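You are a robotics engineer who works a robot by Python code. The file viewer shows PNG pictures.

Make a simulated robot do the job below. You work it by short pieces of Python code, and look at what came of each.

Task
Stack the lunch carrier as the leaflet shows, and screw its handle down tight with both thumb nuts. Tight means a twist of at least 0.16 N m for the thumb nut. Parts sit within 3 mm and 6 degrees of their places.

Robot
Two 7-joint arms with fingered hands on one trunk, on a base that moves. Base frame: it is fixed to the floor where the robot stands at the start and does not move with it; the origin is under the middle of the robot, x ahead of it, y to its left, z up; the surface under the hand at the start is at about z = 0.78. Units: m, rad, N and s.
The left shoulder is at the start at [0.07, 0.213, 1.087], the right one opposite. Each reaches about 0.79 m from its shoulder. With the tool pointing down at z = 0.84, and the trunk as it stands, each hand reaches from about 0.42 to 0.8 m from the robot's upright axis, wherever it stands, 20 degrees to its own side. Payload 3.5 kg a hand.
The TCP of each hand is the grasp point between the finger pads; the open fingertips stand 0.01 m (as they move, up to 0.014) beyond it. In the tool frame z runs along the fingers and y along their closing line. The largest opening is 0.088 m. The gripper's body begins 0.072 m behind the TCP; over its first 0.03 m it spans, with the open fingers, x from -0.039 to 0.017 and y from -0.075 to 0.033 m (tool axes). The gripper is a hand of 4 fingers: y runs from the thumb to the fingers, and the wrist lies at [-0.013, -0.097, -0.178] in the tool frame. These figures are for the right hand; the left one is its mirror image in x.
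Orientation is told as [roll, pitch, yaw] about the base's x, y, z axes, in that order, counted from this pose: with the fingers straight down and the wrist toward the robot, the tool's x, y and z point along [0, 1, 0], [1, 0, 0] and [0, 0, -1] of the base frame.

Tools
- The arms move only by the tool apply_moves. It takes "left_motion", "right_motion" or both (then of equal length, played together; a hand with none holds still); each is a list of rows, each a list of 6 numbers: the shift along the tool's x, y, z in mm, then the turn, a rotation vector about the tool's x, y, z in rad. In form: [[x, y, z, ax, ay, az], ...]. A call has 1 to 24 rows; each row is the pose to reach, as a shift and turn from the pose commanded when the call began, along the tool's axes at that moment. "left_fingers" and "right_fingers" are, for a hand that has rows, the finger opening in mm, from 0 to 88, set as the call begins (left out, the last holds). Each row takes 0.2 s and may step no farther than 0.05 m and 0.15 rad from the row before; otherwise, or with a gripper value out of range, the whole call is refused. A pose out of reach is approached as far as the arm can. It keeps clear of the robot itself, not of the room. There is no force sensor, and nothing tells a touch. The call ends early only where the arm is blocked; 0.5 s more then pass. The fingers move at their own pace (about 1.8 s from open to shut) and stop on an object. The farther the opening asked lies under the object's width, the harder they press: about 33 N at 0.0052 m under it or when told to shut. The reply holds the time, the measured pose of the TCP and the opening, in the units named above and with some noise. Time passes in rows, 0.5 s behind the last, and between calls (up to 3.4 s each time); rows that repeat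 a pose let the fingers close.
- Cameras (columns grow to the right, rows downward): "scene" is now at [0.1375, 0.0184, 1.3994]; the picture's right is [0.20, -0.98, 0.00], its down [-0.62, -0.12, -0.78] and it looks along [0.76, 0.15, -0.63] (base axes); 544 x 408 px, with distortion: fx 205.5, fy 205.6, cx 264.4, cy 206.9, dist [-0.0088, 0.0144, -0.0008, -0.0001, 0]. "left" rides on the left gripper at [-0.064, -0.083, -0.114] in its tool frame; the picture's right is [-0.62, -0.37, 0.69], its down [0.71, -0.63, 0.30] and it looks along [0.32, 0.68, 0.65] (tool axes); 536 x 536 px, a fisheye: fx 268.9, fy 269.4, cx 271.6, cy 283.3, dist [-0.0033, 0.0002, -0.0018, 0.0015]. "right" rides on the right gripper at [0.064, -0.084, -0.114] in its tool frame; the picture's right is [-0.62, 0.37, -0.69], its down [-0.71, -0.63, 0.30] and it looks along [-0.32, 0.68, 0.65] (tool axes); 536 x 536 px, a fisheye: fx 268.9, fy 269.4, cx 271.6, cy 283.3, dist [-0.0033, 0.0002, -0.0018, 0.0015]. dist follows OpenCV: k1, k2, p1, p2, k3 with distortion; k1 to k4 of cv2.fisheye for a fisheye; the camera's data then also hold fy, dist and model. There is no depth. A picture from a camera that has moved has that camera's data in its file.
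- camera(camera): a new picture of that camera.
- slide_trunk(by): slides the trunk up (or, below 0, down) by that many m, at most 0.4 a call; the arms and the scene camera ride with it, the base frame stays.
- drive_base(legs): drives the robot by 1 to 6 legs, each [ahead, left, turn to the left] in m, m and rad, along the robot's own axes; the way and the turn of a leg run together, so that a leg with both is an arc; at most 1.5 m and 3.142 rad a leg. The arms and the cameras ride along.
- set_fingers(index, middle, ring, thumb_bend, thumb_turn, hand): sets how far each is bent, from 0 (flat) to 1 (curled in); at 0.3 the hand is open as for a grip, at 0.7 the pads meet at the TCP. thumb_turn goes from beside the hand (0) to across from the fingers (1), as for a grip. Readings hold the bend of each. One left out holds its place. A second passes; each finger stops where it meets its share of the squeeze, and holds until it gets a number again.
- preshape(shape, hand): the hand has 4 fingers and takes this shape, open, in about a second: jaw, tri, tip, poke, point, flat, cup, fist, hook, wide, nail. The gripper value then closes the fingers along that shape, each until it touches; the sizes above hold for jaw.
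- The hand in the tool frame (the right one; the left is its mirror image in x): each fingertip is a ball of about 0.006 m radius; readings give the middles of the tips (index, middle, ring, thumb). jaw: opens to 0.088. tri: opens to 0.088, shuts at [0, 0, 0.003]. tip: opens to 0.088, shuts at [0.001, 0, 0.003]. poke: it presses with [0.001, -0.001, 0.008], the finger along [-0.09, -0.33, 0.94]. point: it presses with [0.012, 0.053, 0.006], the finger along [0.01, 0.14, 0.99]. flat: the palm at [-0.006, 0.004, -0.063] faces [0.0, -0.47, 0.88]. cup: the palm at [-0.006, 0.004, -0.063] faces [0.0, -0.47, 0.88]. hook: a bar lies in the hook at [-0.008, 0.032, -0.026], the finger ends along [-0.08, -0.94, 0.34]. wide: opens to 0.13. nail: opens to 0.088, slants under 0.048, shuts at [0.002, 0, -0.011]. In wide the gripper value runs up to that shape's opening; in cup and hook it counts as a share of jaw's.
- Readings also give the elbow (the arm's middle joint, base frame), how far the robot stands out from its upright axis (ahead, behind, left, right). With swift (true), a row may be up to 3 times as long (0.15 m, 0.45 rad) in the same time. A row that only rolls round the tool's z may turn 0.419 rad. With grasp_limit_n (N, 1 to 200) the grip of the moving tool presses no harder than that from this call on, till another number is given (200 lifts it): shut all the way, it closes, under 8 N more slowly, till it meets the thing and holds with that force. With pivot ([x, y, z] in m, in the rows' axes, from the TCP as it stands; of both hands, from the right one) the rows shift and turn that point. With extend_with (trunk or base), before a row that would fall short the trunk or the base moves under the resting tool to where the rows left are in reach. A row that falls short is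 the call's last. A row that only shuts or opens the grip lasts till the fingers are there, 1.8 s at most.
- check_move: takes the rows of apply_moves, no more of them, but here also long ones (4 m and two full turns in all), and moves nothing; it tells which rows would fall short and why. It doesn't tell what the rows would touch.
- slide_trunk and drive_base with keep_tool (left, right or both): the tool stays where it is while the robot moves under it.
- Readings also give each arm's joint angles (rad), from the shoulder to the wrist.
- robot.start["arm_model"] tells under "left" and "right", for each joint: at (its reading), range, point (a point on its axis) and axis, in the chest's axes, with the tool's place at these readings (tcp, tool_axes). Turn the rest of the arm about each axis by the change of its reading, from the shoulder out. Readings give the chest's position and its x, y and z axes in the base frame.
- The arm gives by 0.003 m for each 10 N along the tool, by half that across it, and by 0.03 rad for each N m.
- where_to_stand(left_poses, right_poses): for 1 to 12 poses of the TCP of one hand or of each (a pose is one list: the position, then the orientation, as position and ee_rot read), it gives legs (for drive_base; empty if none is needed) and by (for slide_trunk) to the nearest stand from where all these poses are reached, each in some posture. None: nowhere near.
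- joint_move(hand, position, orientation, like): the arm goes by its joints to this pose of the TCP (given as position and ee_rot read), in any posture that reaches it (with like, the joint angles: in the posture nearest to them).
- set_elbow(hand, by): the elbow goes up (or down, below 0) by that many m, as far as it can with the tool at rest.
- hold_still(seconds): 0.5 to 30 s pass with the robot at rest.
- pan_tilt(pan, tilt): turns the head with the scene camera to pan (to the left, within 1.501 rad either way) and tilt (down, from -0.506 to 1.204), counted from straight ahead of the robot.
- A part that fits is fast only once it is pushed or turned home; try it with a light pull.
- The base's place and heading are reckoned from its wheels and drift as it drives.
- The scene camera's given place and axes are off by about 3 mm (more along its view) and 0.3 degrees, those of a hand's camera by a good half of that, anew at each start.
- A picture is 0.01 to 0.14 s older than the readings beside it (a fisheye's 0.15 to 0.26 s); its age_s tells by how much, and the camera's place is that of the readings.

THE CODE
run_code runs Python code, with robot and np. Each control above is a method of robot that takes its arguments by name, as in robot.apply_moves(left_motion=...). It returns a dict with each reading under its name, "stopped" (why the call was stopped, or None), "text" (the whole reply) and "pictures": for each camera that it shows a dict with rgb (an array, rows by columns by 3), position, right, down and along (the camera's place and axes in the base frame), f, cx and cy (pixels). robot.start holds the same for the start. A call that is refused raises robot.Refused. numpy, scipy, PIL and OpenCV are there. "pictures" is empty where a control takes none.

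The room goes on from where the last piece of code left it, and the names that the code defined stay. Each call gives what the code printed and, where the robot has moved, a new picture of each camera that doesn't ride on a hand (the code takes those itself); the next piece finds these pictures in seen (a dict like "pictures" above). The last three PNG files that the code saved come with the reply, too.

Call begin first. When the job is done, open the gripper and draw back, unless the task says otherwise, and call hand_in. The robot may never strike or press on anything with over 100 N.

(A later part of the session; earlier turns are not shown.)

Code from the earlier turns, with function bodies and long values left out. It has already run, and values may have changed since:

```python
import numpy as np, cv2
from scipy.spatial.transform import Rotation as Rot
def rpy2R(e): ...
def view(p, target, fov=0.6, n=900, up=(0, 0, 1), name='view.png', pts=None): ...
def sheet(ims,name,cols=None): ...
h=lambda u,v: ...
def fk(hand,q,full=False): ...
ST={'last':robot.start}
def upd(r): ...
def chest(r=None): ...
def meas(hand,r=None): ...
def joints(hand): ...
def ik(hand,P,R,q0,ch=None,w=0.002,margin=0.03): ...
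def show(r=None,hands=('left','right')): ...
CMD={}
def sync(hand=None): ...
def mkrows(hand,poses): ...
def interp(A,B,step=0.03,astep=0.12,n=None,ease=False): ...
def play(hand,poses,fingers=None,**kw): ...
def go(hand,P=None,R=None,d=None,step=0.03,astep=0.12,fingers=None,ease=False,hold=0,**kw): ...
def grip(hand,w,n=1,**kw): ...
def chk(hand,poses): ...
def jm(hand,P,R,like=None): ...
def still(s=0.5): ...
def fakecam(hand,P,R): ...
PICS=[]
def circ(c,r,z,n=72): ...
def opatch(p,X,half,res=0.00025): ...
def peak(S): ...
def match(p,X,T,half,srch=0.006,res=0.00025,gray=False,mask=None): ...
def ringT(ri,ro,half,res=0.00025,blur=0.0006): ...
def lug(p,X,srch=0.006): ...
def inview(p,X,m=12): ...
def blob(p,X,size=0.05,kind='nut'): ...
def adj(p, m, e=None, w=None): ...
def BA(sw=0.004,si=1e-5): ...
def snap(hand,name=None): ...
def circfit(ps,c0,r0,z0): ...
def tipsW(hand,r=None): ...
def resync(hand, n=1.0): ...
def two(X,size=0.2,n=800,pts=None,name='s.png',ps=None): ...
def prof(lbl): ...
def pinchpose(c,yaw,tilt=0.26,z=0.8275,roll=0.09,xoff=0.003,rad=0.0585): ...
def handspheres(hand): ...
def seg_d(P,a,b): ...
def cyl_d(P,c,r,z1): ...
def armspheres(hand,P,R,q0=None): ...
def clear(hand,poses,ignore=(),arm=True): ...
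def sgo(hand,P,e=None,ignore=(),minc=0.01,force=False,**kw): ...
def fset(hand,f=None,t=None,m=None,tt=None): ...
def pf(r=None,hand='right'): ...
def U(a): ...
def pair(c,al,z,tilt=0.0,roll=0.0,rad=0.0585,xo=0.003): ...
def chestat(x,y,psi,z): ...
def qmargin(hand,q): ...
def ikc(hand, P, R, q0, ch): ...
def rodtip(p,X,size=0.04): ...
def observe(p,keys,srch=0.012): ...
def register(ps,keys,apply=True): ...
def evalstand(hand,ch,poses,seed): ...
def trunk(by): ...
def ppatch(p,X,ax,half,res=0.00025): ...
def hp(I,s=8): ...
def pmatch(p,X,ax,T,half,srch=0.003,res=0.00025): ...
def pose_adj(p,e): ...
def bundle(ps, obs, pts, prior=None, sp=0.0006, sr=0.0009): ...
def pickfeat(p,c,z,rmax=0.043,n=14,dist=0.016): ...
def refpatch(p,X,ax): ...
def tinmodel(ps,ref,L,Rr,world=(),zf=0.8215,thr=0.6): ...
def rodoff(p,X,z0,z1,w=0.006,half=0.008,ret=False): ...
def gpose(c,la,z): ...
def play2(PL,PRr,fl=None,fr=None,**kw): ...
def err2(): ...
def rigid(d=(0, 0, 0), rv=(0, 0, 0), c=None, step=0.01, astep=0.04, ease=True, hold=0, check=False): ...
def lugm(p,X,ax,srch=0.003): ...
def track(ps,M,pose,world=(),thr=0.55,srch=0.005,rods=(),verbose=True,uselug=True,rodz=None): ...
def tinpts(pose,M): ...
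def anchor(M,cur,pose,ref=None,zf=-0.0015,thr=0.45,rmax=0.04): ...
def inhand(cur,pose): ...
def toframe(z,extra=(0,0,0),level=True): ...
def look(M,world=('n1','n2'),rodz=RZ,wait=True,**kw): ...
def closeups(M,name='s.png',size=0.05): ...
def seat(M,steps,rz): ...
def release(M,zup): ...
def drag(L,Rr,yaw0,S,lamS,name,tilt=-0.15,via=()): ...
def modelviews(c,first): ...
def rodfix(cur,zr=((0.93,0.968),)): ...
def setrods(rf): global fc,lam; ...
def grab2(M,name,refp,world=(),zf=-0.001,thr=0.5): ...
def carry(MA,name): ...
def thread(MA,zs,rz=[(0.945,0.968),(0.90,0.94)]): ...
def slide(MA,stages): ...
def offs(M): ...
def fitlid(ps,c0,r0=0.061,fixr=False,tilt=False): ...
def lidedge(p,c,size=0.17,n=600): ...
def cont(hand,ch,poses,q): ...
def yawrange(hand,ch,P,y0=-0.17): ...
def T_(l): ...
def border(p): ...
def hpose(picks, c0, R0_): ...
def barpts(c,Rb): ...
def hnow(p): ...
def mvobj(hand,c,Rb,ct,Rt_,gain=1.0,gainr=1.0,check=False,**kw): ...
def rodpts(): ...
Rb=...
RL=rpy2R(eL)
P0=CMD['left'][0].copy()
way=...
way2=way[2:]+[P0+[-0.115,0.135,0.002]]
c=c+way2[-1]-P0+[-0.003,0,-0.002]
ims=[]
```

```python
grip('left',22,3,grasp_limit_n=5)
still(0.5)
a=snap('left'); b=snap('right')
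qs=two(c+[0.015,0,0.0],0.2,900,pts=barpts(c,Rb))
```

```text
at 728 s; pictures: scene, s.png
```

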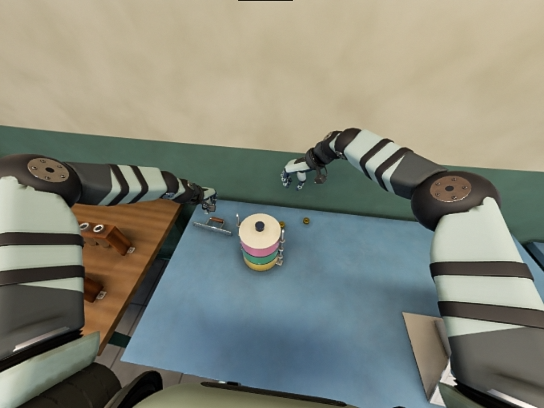

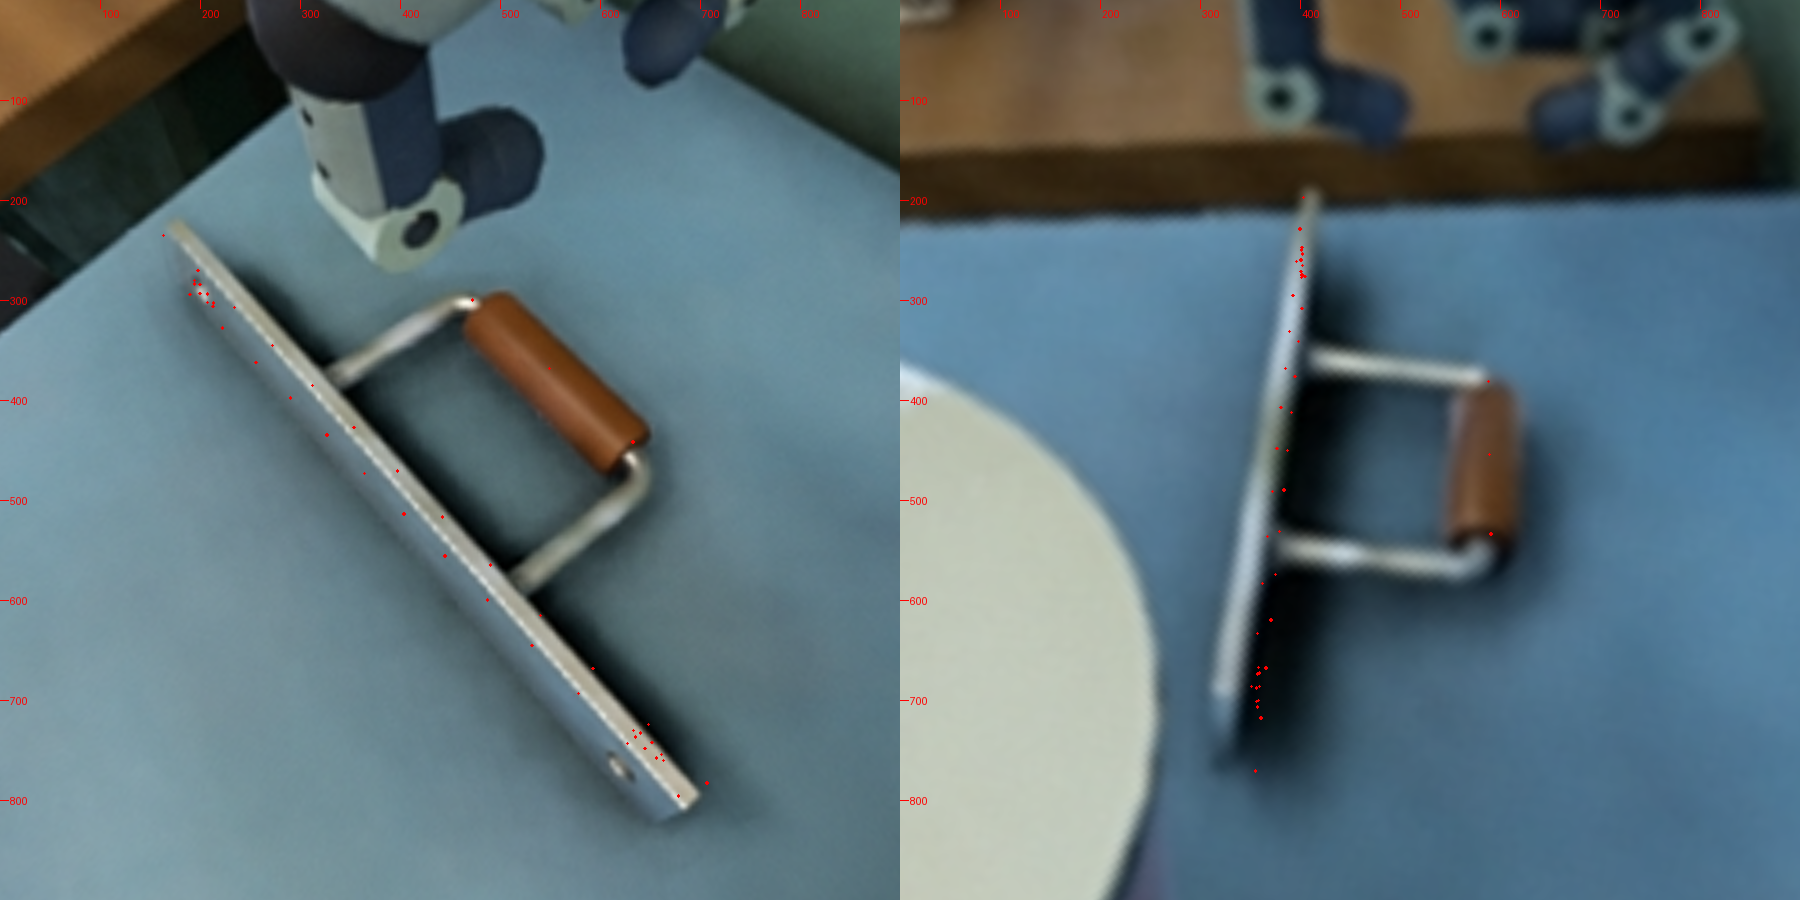

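```python
picks=[(qs[0],(0.083,0.012,0),(180,220)),(qs[0],(-0.083,0.012,0),(698,796)),(qs[0],(-0.072,0,-0.003),(621,768)),(qs[0],(0.072,0,-0.003),(200,292)),(qs[0],(0,0,0.046),(556,382)),
(qs[1],(0.083,0.012,-0.0015),(412,189)),(qs[1],(-0.083,0.012,-0.0015),(322,692)),(qs[1],(0,0,0.046),(585,463))]
c,Rb=hpose(picks,c,Rb)
wc=c+0.046*Rb[:,2]; ang=np.arctan2(Rb[1,0],Rb[0,0])
print(c,Rb,wc,np.degrees(ang))
print(ST['last']['left_fingertips'])
eL=(0,0,ang-np.pi/2); RL=rpy2R(eL)
Pg=wc-RL@np.array([-0.002,-0.002,0]); Pg[2]=0.782+0.006-0.011
print(Pg,clear('left',[(Pg,RL)],ignore=('table',)))
go('left',Pg+[0,0,0.035],RL,ease=True)
still(0.5)
a=snap('left'); b=snap('right')
print(meas('left')[0]-CMD['left'][0])
qs=two(wc+[-0.015,0,0.015],0.14,900,pts=barpts(c,Rb))
```

```text
res mm [-1.   0.2 -0.8  0.8  0.8  0.6  0.2 -0.7 -0.4 -0.6  0.2  0.3  0.7 -0.4  0.5  0.8]
[0.8397 0.5925 0.7943] [[ 0.0723  0.0479  0.9962]
 [ 0.9974 -0.0094 -0.0719]
 [ 0.0059  0.9988 -0.0485]] [0.8855 0.5892 0.7921] 85.85537635265933
[[-0.0021, 0.0162, -0.011], [0.0065, -0.003, -0.0388], [0.0212, -0.0057, -0.0471], [-0.0027, -0.018, -0.0119]]
[0.8876 0.5911 0.777 ] {'rodL': 0.05, 'stack': 0.062, 'wall': 0.083, 'knob': 0.112}
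[-0.0008  0.0016  0.0011]
at 730 s; pictures: scene, s.png
```

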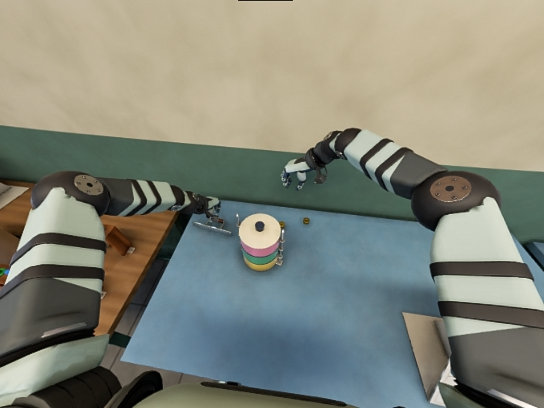

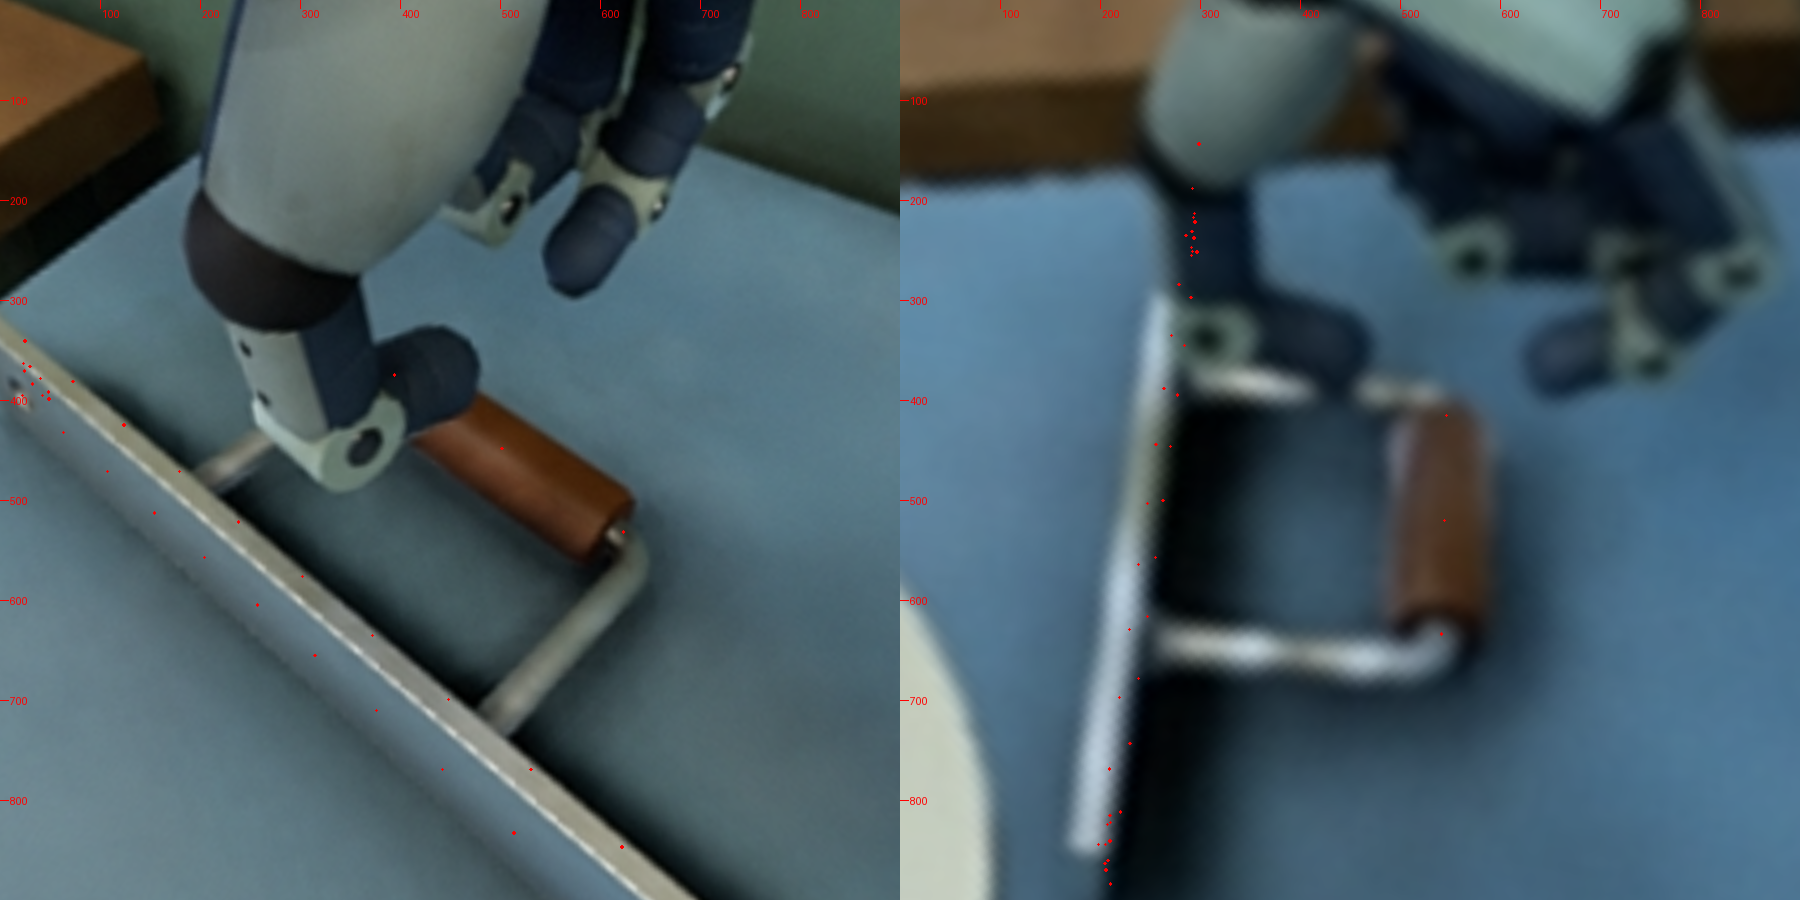

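```python
go('left',Pg+[0.0005,-0.001,0.012],RL,step=0.008)
print(meas('left')[0]-CMD['left'][0])
go('left',Pg+[0.0005,-0.001,0.001],RL,step=0.004,hold=1)
print(meas('left')[0]-CMD['left'][0],tipsW('left').round(4))
b0=snap('right')
grip('left',0,6,grasp_limit_n=5)
still(0.5)
print(ST['last']['left_width'],ST['last']['left_fingertips'],meas('left')[0]-CMD['left'][0])
a=snap('left'); b=snap('right')
qs=two(wc+[-0.015,0,0.005],0.12,600,ps=[b0,a,b])
```

```text
[0.0001 0.0018 0.    ]
[ 0.0002 -0.0026 -0.0011] [[0.9043 0.5844 0.7879]
 [0.8857 0.5945 0.8157]
 [0.884  0.6094 0.8238]
 [0.8702 0.5861 0.7888]]
0.011 [[-0.0028, 0.0097, -0.0104], [0.0068, -0.0017, -0.0472], [0.0212, -0.0044, -0.0546], [-0.0021, -0.0146, -0.0118]] [ 0.0002 -0.0022 -0.0008]
at 734 s; pictures: scene, s.png
```

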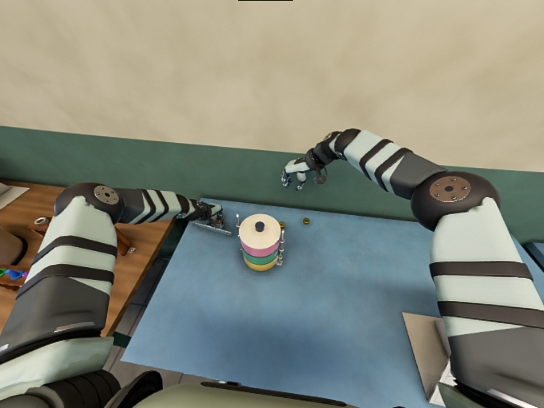

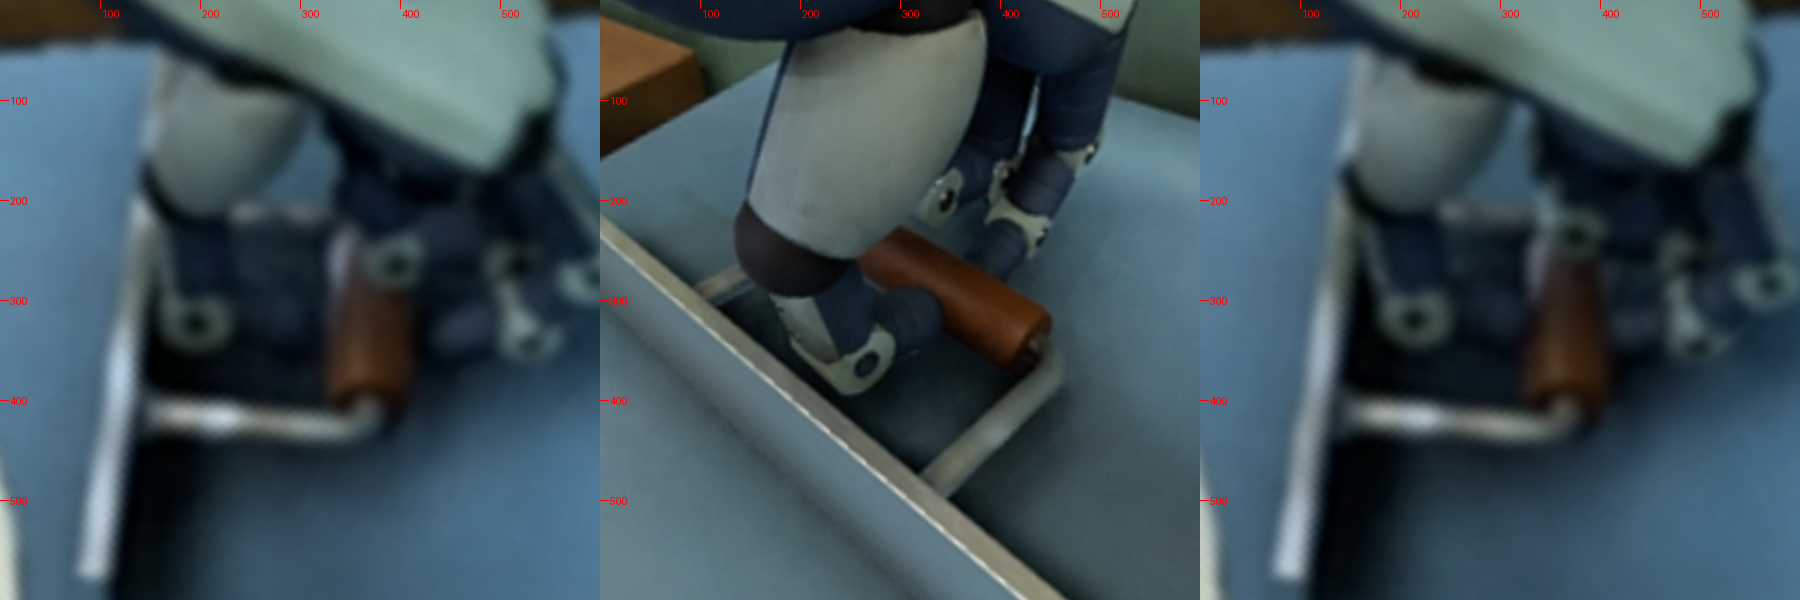

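```python
piv=c+Rb@np.array([0,-0.012,-0.003]); piv[2]=0.782
ax=Rb[:,0].copy(); ax[2]=0; ax/=np.linalg.norm(ax)
Pa,Ra=CMD['left'][0].copy(),CMD['left'][1].copy()
wca=wc.copy(); wca[2]=0.7900
def arc(th,hr):
    Q=Rot.from_rotvec(-th*ax).as_matrix(); H=Rot.from_rotvec(-hr*ax).as_matrix()
    w=piv+Q@(wca-piv)
    return w+H@(Pa-wca),H@Ra
for th in (0.3,0.6,0.8,1.0):
    print(th,arc(th,th)[0].round(3),clear('left',[arc(th,th)]))
print(chk('left',[arc(t,t) for t in np.arange(0.1,1.05,0.1)]))
```

```text
0.3 [0.887 0.59  0.794] {'table': 0.011, 'rodL': 0.057, 'stack': 0.064, 'wall': 0.098}
0.6 [0.881 0.591 0.808] {'table': 0.02, 'rodL': 0.071, 'stack': 0.071, 'wall': 0.116}
0.8 [0.875 0.591 0.817] {'table': 0.024, 'stack': 0.076, 'rodL': 0.08, 'knob': 0.126}
1.0 [0.868 0.592 0.824] {'table': 0.0, 'stack': 0.08, 'rodL': 0.086, 'knob': 0.13}
every row is in reach
every row is in reach
left fingertips at the last pose, as now bent (base frame): [[0.864, 0.589, 0.838], [0.827, 0.601, 0.848], [0.822, 0.616, 0.849], [0.85, 0.591, 0.818]]
at 734 s; pictures: scene
```

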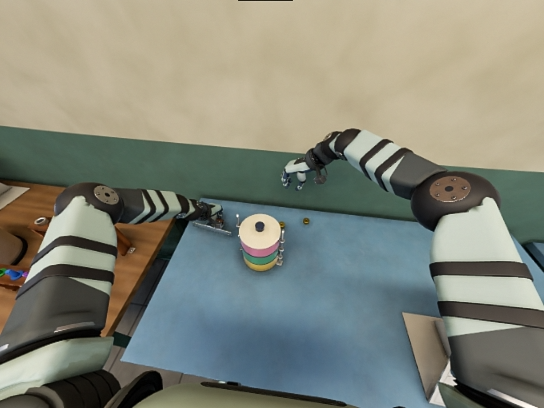

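```python
ims=[]
for th0,th1 in ((0,0.35),(0.35,0.8)):
    for t in np.linspace(th0,th1,3)[1:]:
        go('left',*arc(t,t),step=0.005,astep=0.05)
    print(ST['last']['left_width'],ST['last']['left_fingertips'],meas('left')[0]-CMD['left'][0])
    a=snap('left'); b=snap('right')
    qs=two(piv+[0.02,0,0.02],0.16,700,name=None); ims+=[q['im'] for q in qs]
    if ST['last']['left_width']<0.003: break
sheet(ims,'s.png',2)
show(hands=('left',))
```

```text
0.0109 [[-0.0028, 0.0097, -0.0104], [0.0068, -0.0017, -0.0472], [0.0212, -0.0044, -0.0546], [-0.0021, -0.0146, -0.0118]] [ 0.0004 -0.0001 -0.0009]
0.0108 [[-0.0028, 0.0097, -0.0104], [0.0068, -0.0017, -0.0472], [0.0212, -0.0044, -0.0546], [-0.0021, -0.0146, -0.0118]] [ 0.0021 -0.0001 -0.0004]
left p [0.8773 0.5909 0.8162] rpy [-0.001 -0.8   -0.066] w 0.0108 q [ 1.393  0.641  0.391  1.382 -1.103  0.661 -1.426] elb [0.5562 0.6766 1.0974]
t 740.1 base [0.3027, 0.2578, 0.13] chest [0.3074, 0.2605, 1.1667]
at 740 s; pictures: scene, s.png
```

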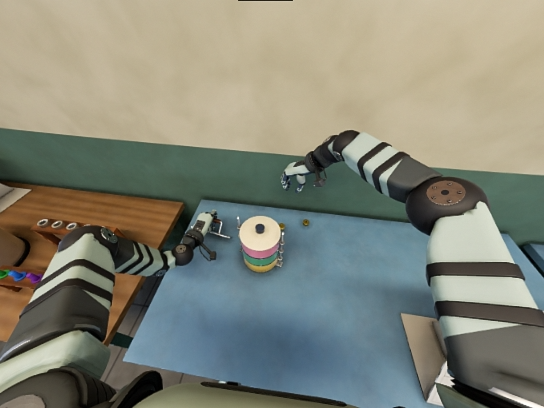

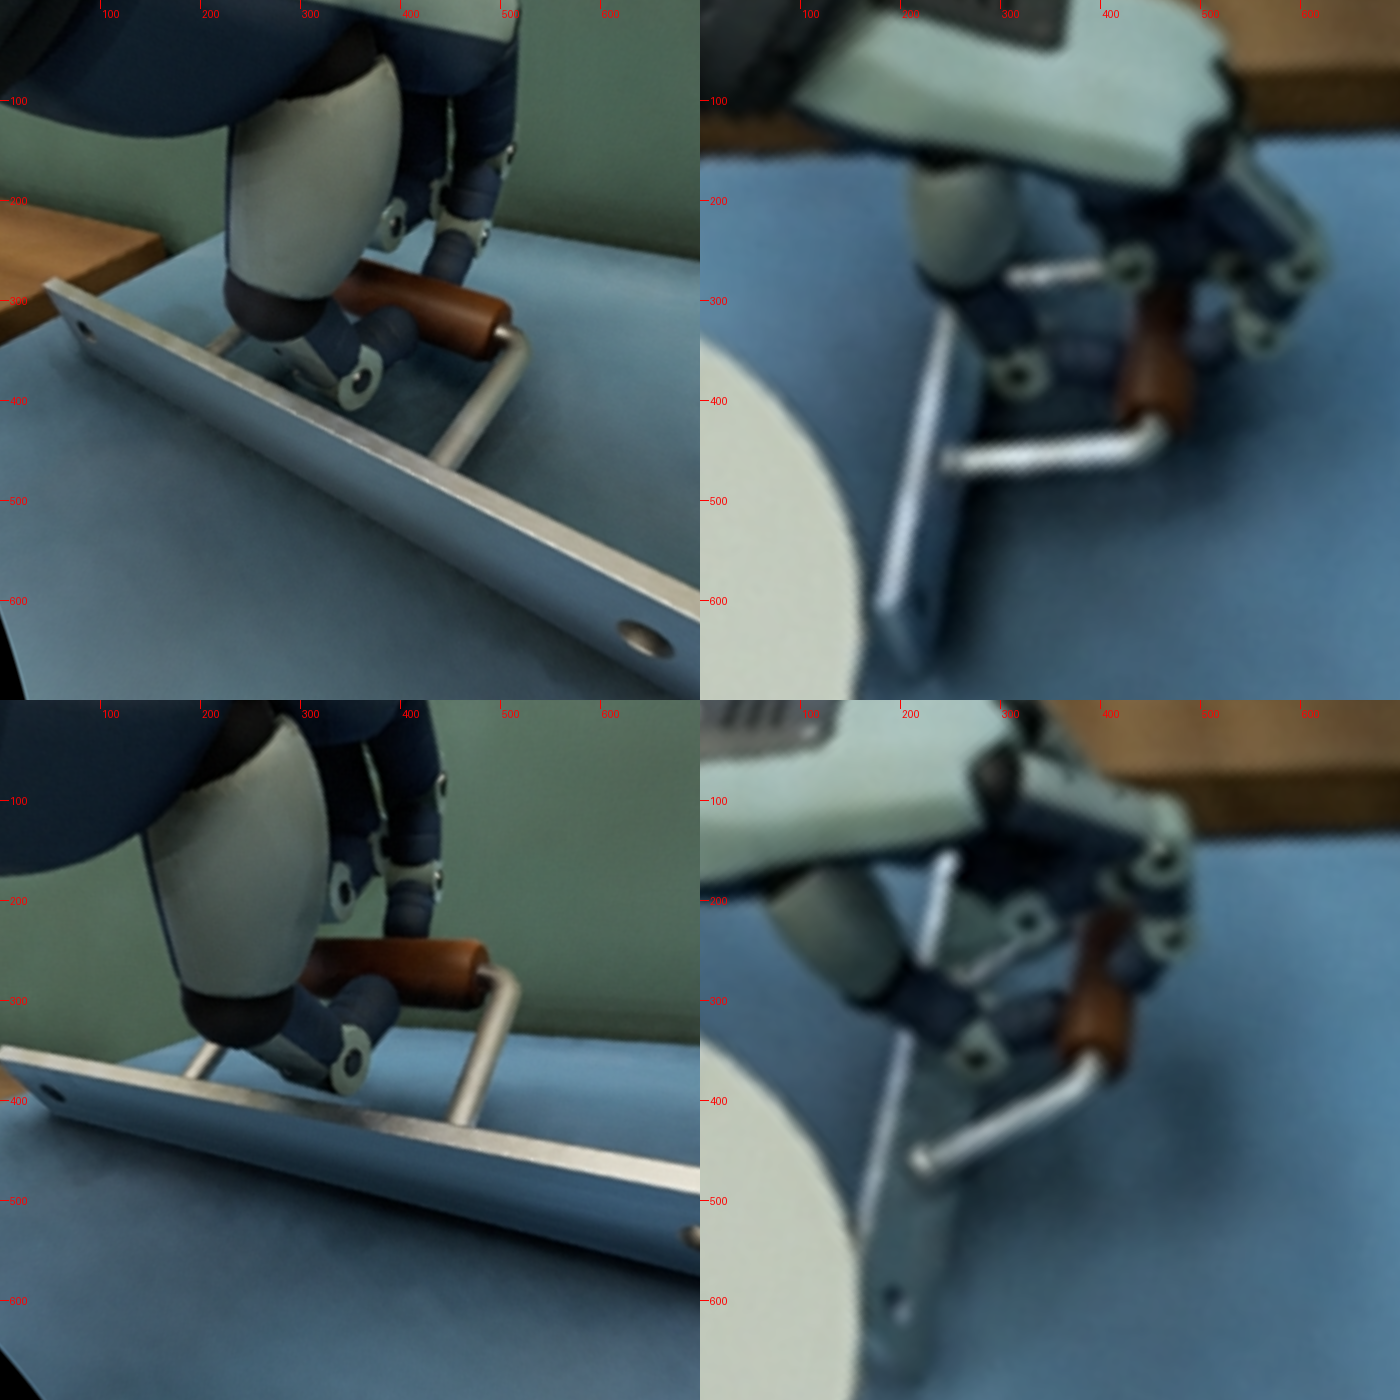

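```python
go('left',*arc(0.9,0.9),step=0.005,astep=0.05)
print(meas('left')[0]-CMD['left'][0])
grip('left',0,3,grasp_limit_n=2)
print(ST['last']['left_width'],ST['last']['left_fingertips'])
a=snap('left'); b=snap('right')
qs=two(piv+[0.01,0,0.02],0.16,700,name=None); ims=[q['im'] for q in qs]
for t in (1.0,1.1,1.2):
    go('left',*arc(t,0.9),step=0.003,astep=0.05)
print(ST['last']['left_width'],ST['last']['left_fingertips'],meas('left')[0]-CMD['left'][0])
a=snap('left'); b=snap('right')
qs=two(piv+[0.01,0,0.02],0.16,700,name=None); ims+=[q['im'] for q in qs]
sheet(ims,'s.png',2)
```

```text
[ 0.0015 -0.0011 -0.0013]
0.0102 [[-0.0033, 0.0103, -0.0101], [0.007, -0.0029, -0.0456], [0.0207, -0.0053, -0.0512], [-0.0021, -0.0146, -0.0118]]
0.0103 [[-0.0024, 0.0107, -0.0103], [0.0067, -0.0028, -0.0425], [0.0212, -0.0056, -0.0502], [-0.0021, -0.0146, -0.0118]] [ 0.0004 -0.0016 -0.    ]
at 745 s; pictures: scene, s.png
```

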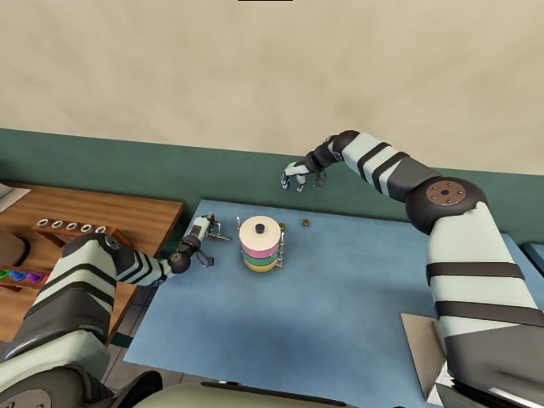

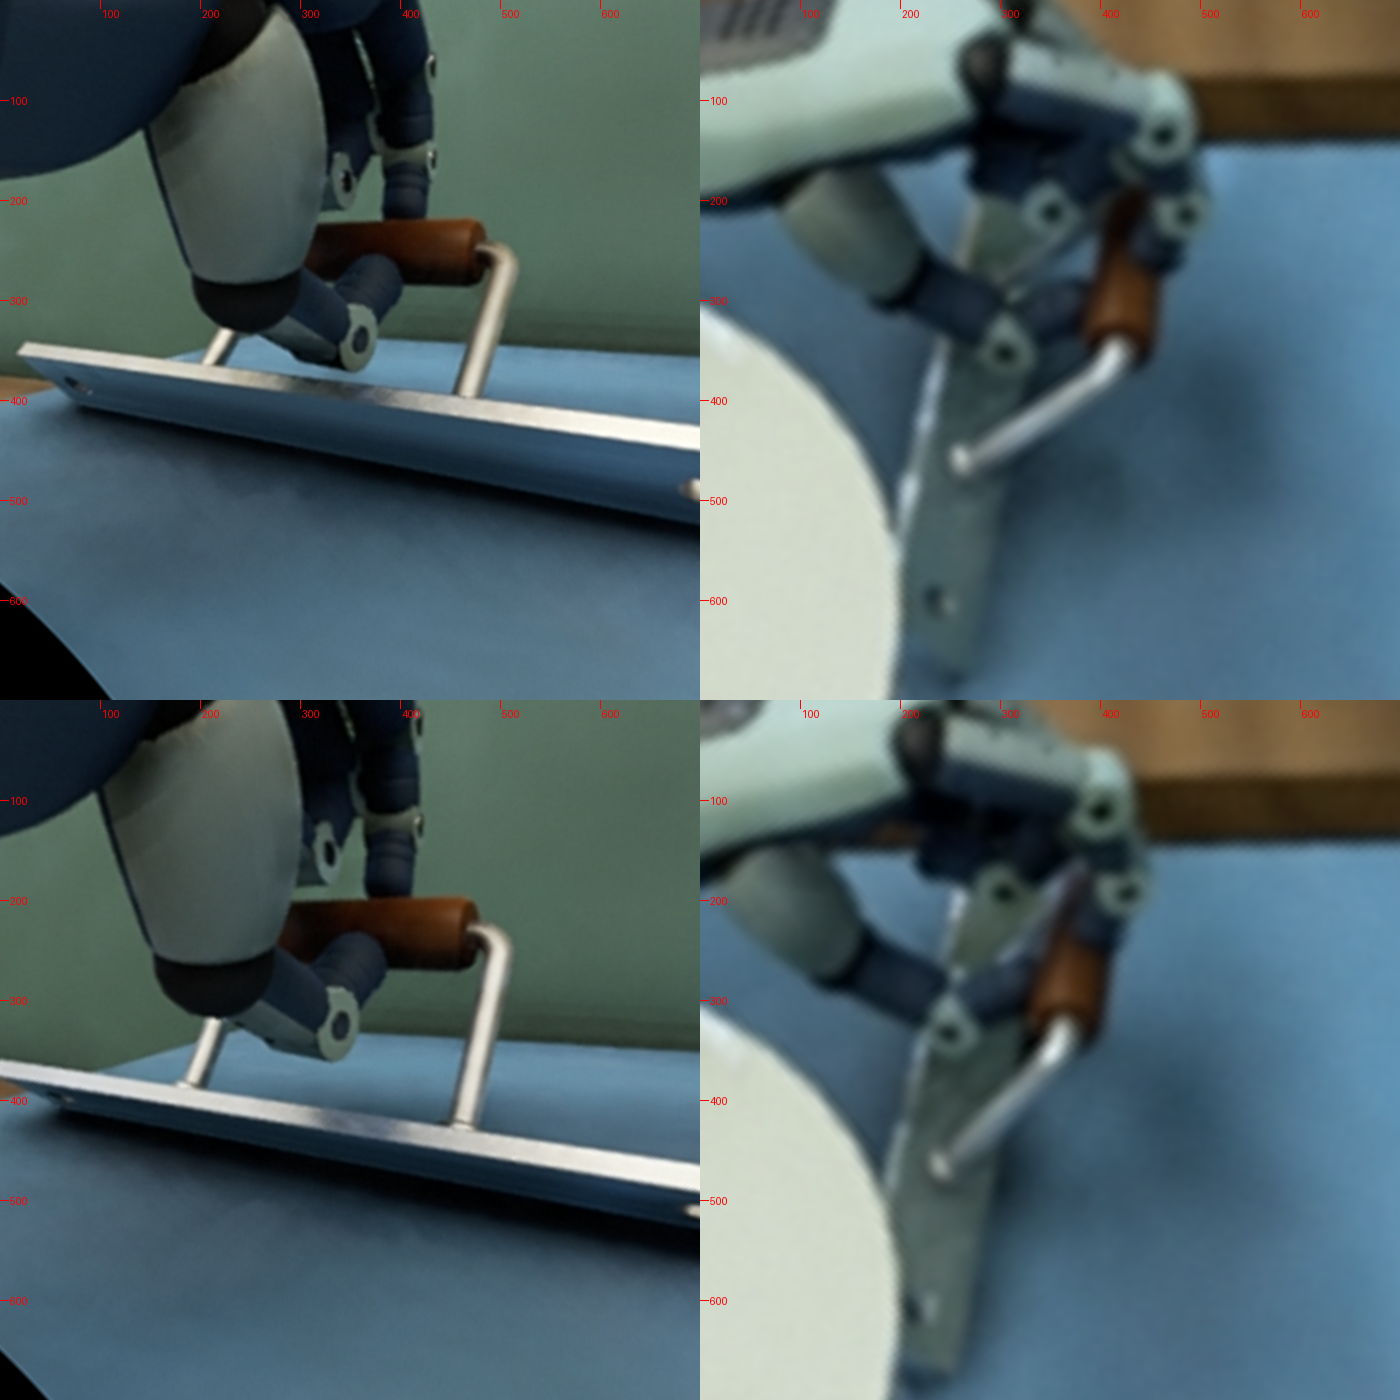

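```python
ims=[]
for ts in ((1.3,1.4),(1.5,1.6)):
    for t in ts:
        P_,R_=arc(t,0.9); go('left',P_+[0,0,-0.0005],R_,step=0.003,astep=0.05)
    print(ST['last']['left_width'],ST['last']['left_fingertips'],meas('left')[0]-CMD['left'][0])
    a=snap('left'); b=snap('right')
    qs=two(piv+[0.0,0,0.02],0.18,700,name=None); ims+=[q['im'] for q in qs]
sheet(ims,'s.png',2)
```

```text
0.012 [[-0.0019, 0.0113, -0.0096], [0.0067, -0.0028, -0.0425], [0.0212, -0.0056, -0.0502], [-0.0021, -0.0133, -0.0115]] [0.0007 0.0009 0.0015]
0.0119 [[-0.0019, 0.0113, -0.0096], [0.0067, -0.0028, -0.0425], [0.0212, -0.0056, -0.0502], [-0.0021, -0.0133, -0.0115]] [-0.      0.0008  0.0023]
at 748 s; pictures: scene, s.png
```

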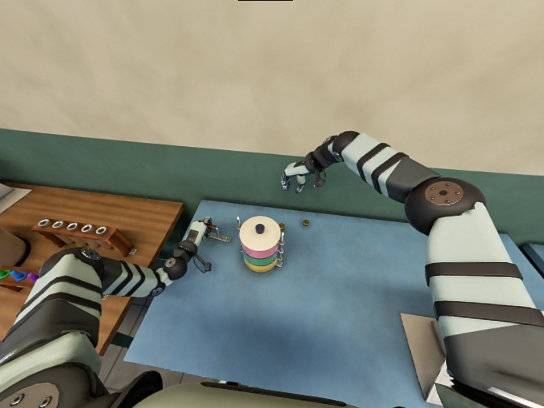

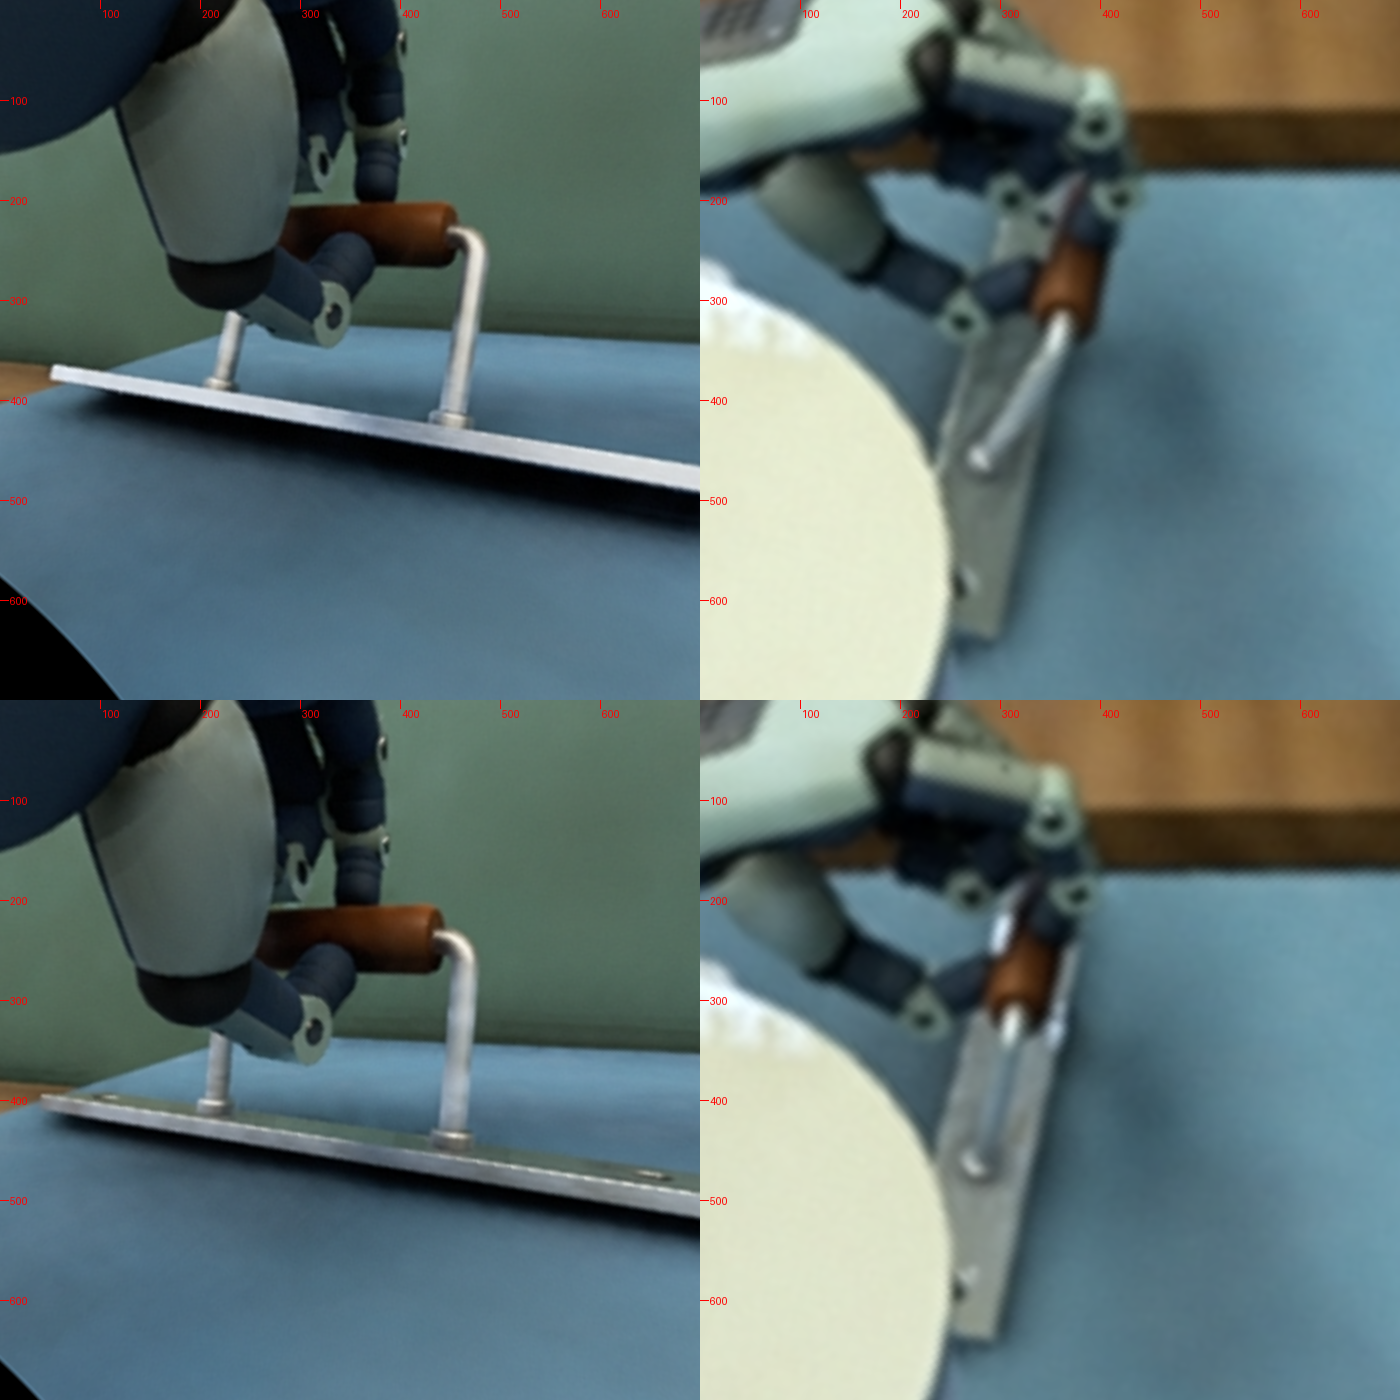

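```python
P_,R_=arc(1.68,0.9); go('left',P_+[0,0,-0.0015],R_,step=0.003,astep=0.05)
grip('left',24,4,grasp_limit_n=5)
still(0.5)
print(ST['last']['left_width'],ST['last']['left_fingertips'])
a=snap('left'); b=snap('right')
qs=two(piv+[-0.01,0,0.02],0.18,700,name=None); ims=[q['im'] for q in qs]
go('left',d=-0.025*CMD['left'][1][:,2],step=0.006)
a=snap('left'); b=snap('right')
qs=two(piv+[-0.01,0,0.02],0.18,700,name=None); ims+=[q['im'] for q in qs]
sheet(ims,'s.png',2)
```

```text
0.0235 [[-0.0015, 0.018, -0.0102], [0.0076, -0.0029, -0.04], [0.0213, -0.0056, -0.0464], [-0.001, -0.0196, -0.0114]]
at 752 s; pictures: scene, s.png
```

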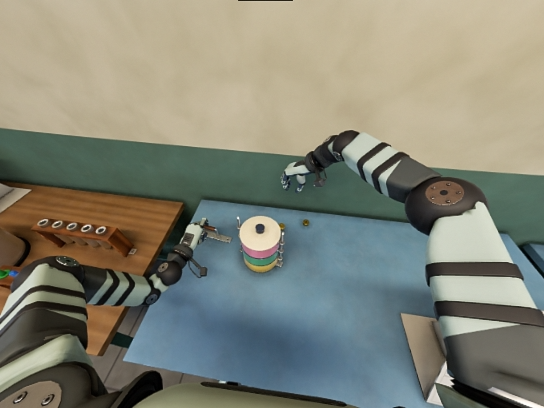

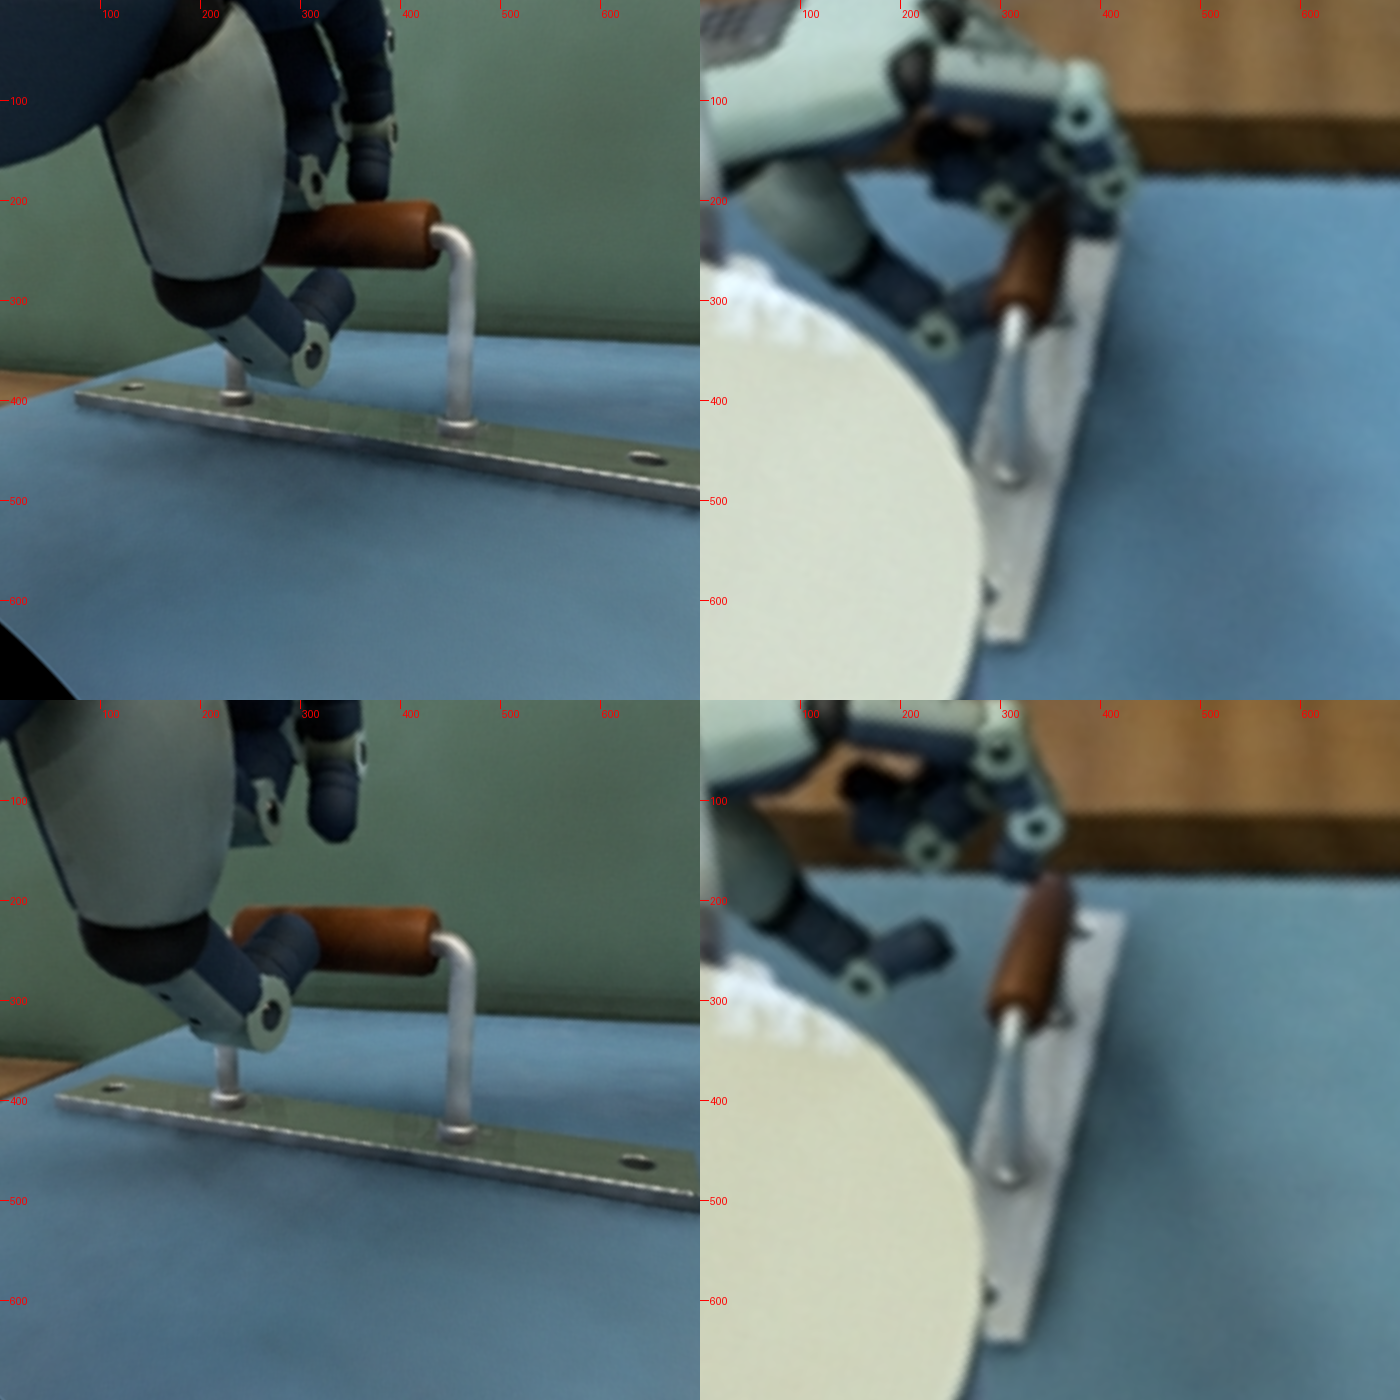

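```python
plow=PICS[-2]
go('left',d=[-0.005,0,0.05],step=0.02)
Rb=np.column_stack([ax,np.cross([0,0,1],ax),[0,0,1]]); c=piv-0.012*np.array([ax[1],-ax[0],0]); c[2]=0.785
print(c)
sgo('left',c+[0,0,0.10],eL,ignore=('table',))
upd(robot.preshape(shape='tri',hand='left'))
grip('left',28,2,grasp_limit_n=8)
still(0.5)
a=snap('left'); b=snap('right')
qs=two(c+[0,0,0.02],0.2,750,pts=barpts(c,Rb),ps=[plow,a,b])
```

```text
[0.8241 0.5937 0.785 ]
at 760 s; pictures: scene
```

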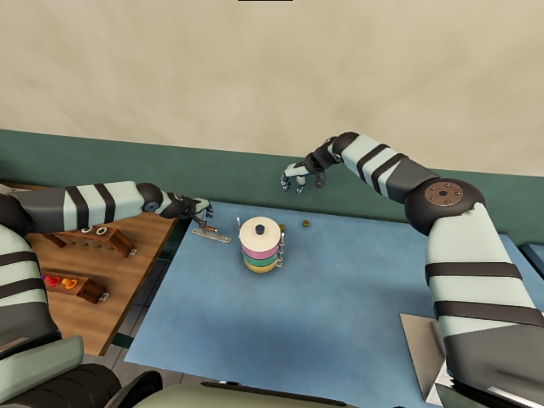

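```python
sheet([q['im'] for q in qs],'s2.png',2)
import os; print(os.path.getsize('s2.png'))
```

```text
1116511
at 760 s; pictures: s2.png
```

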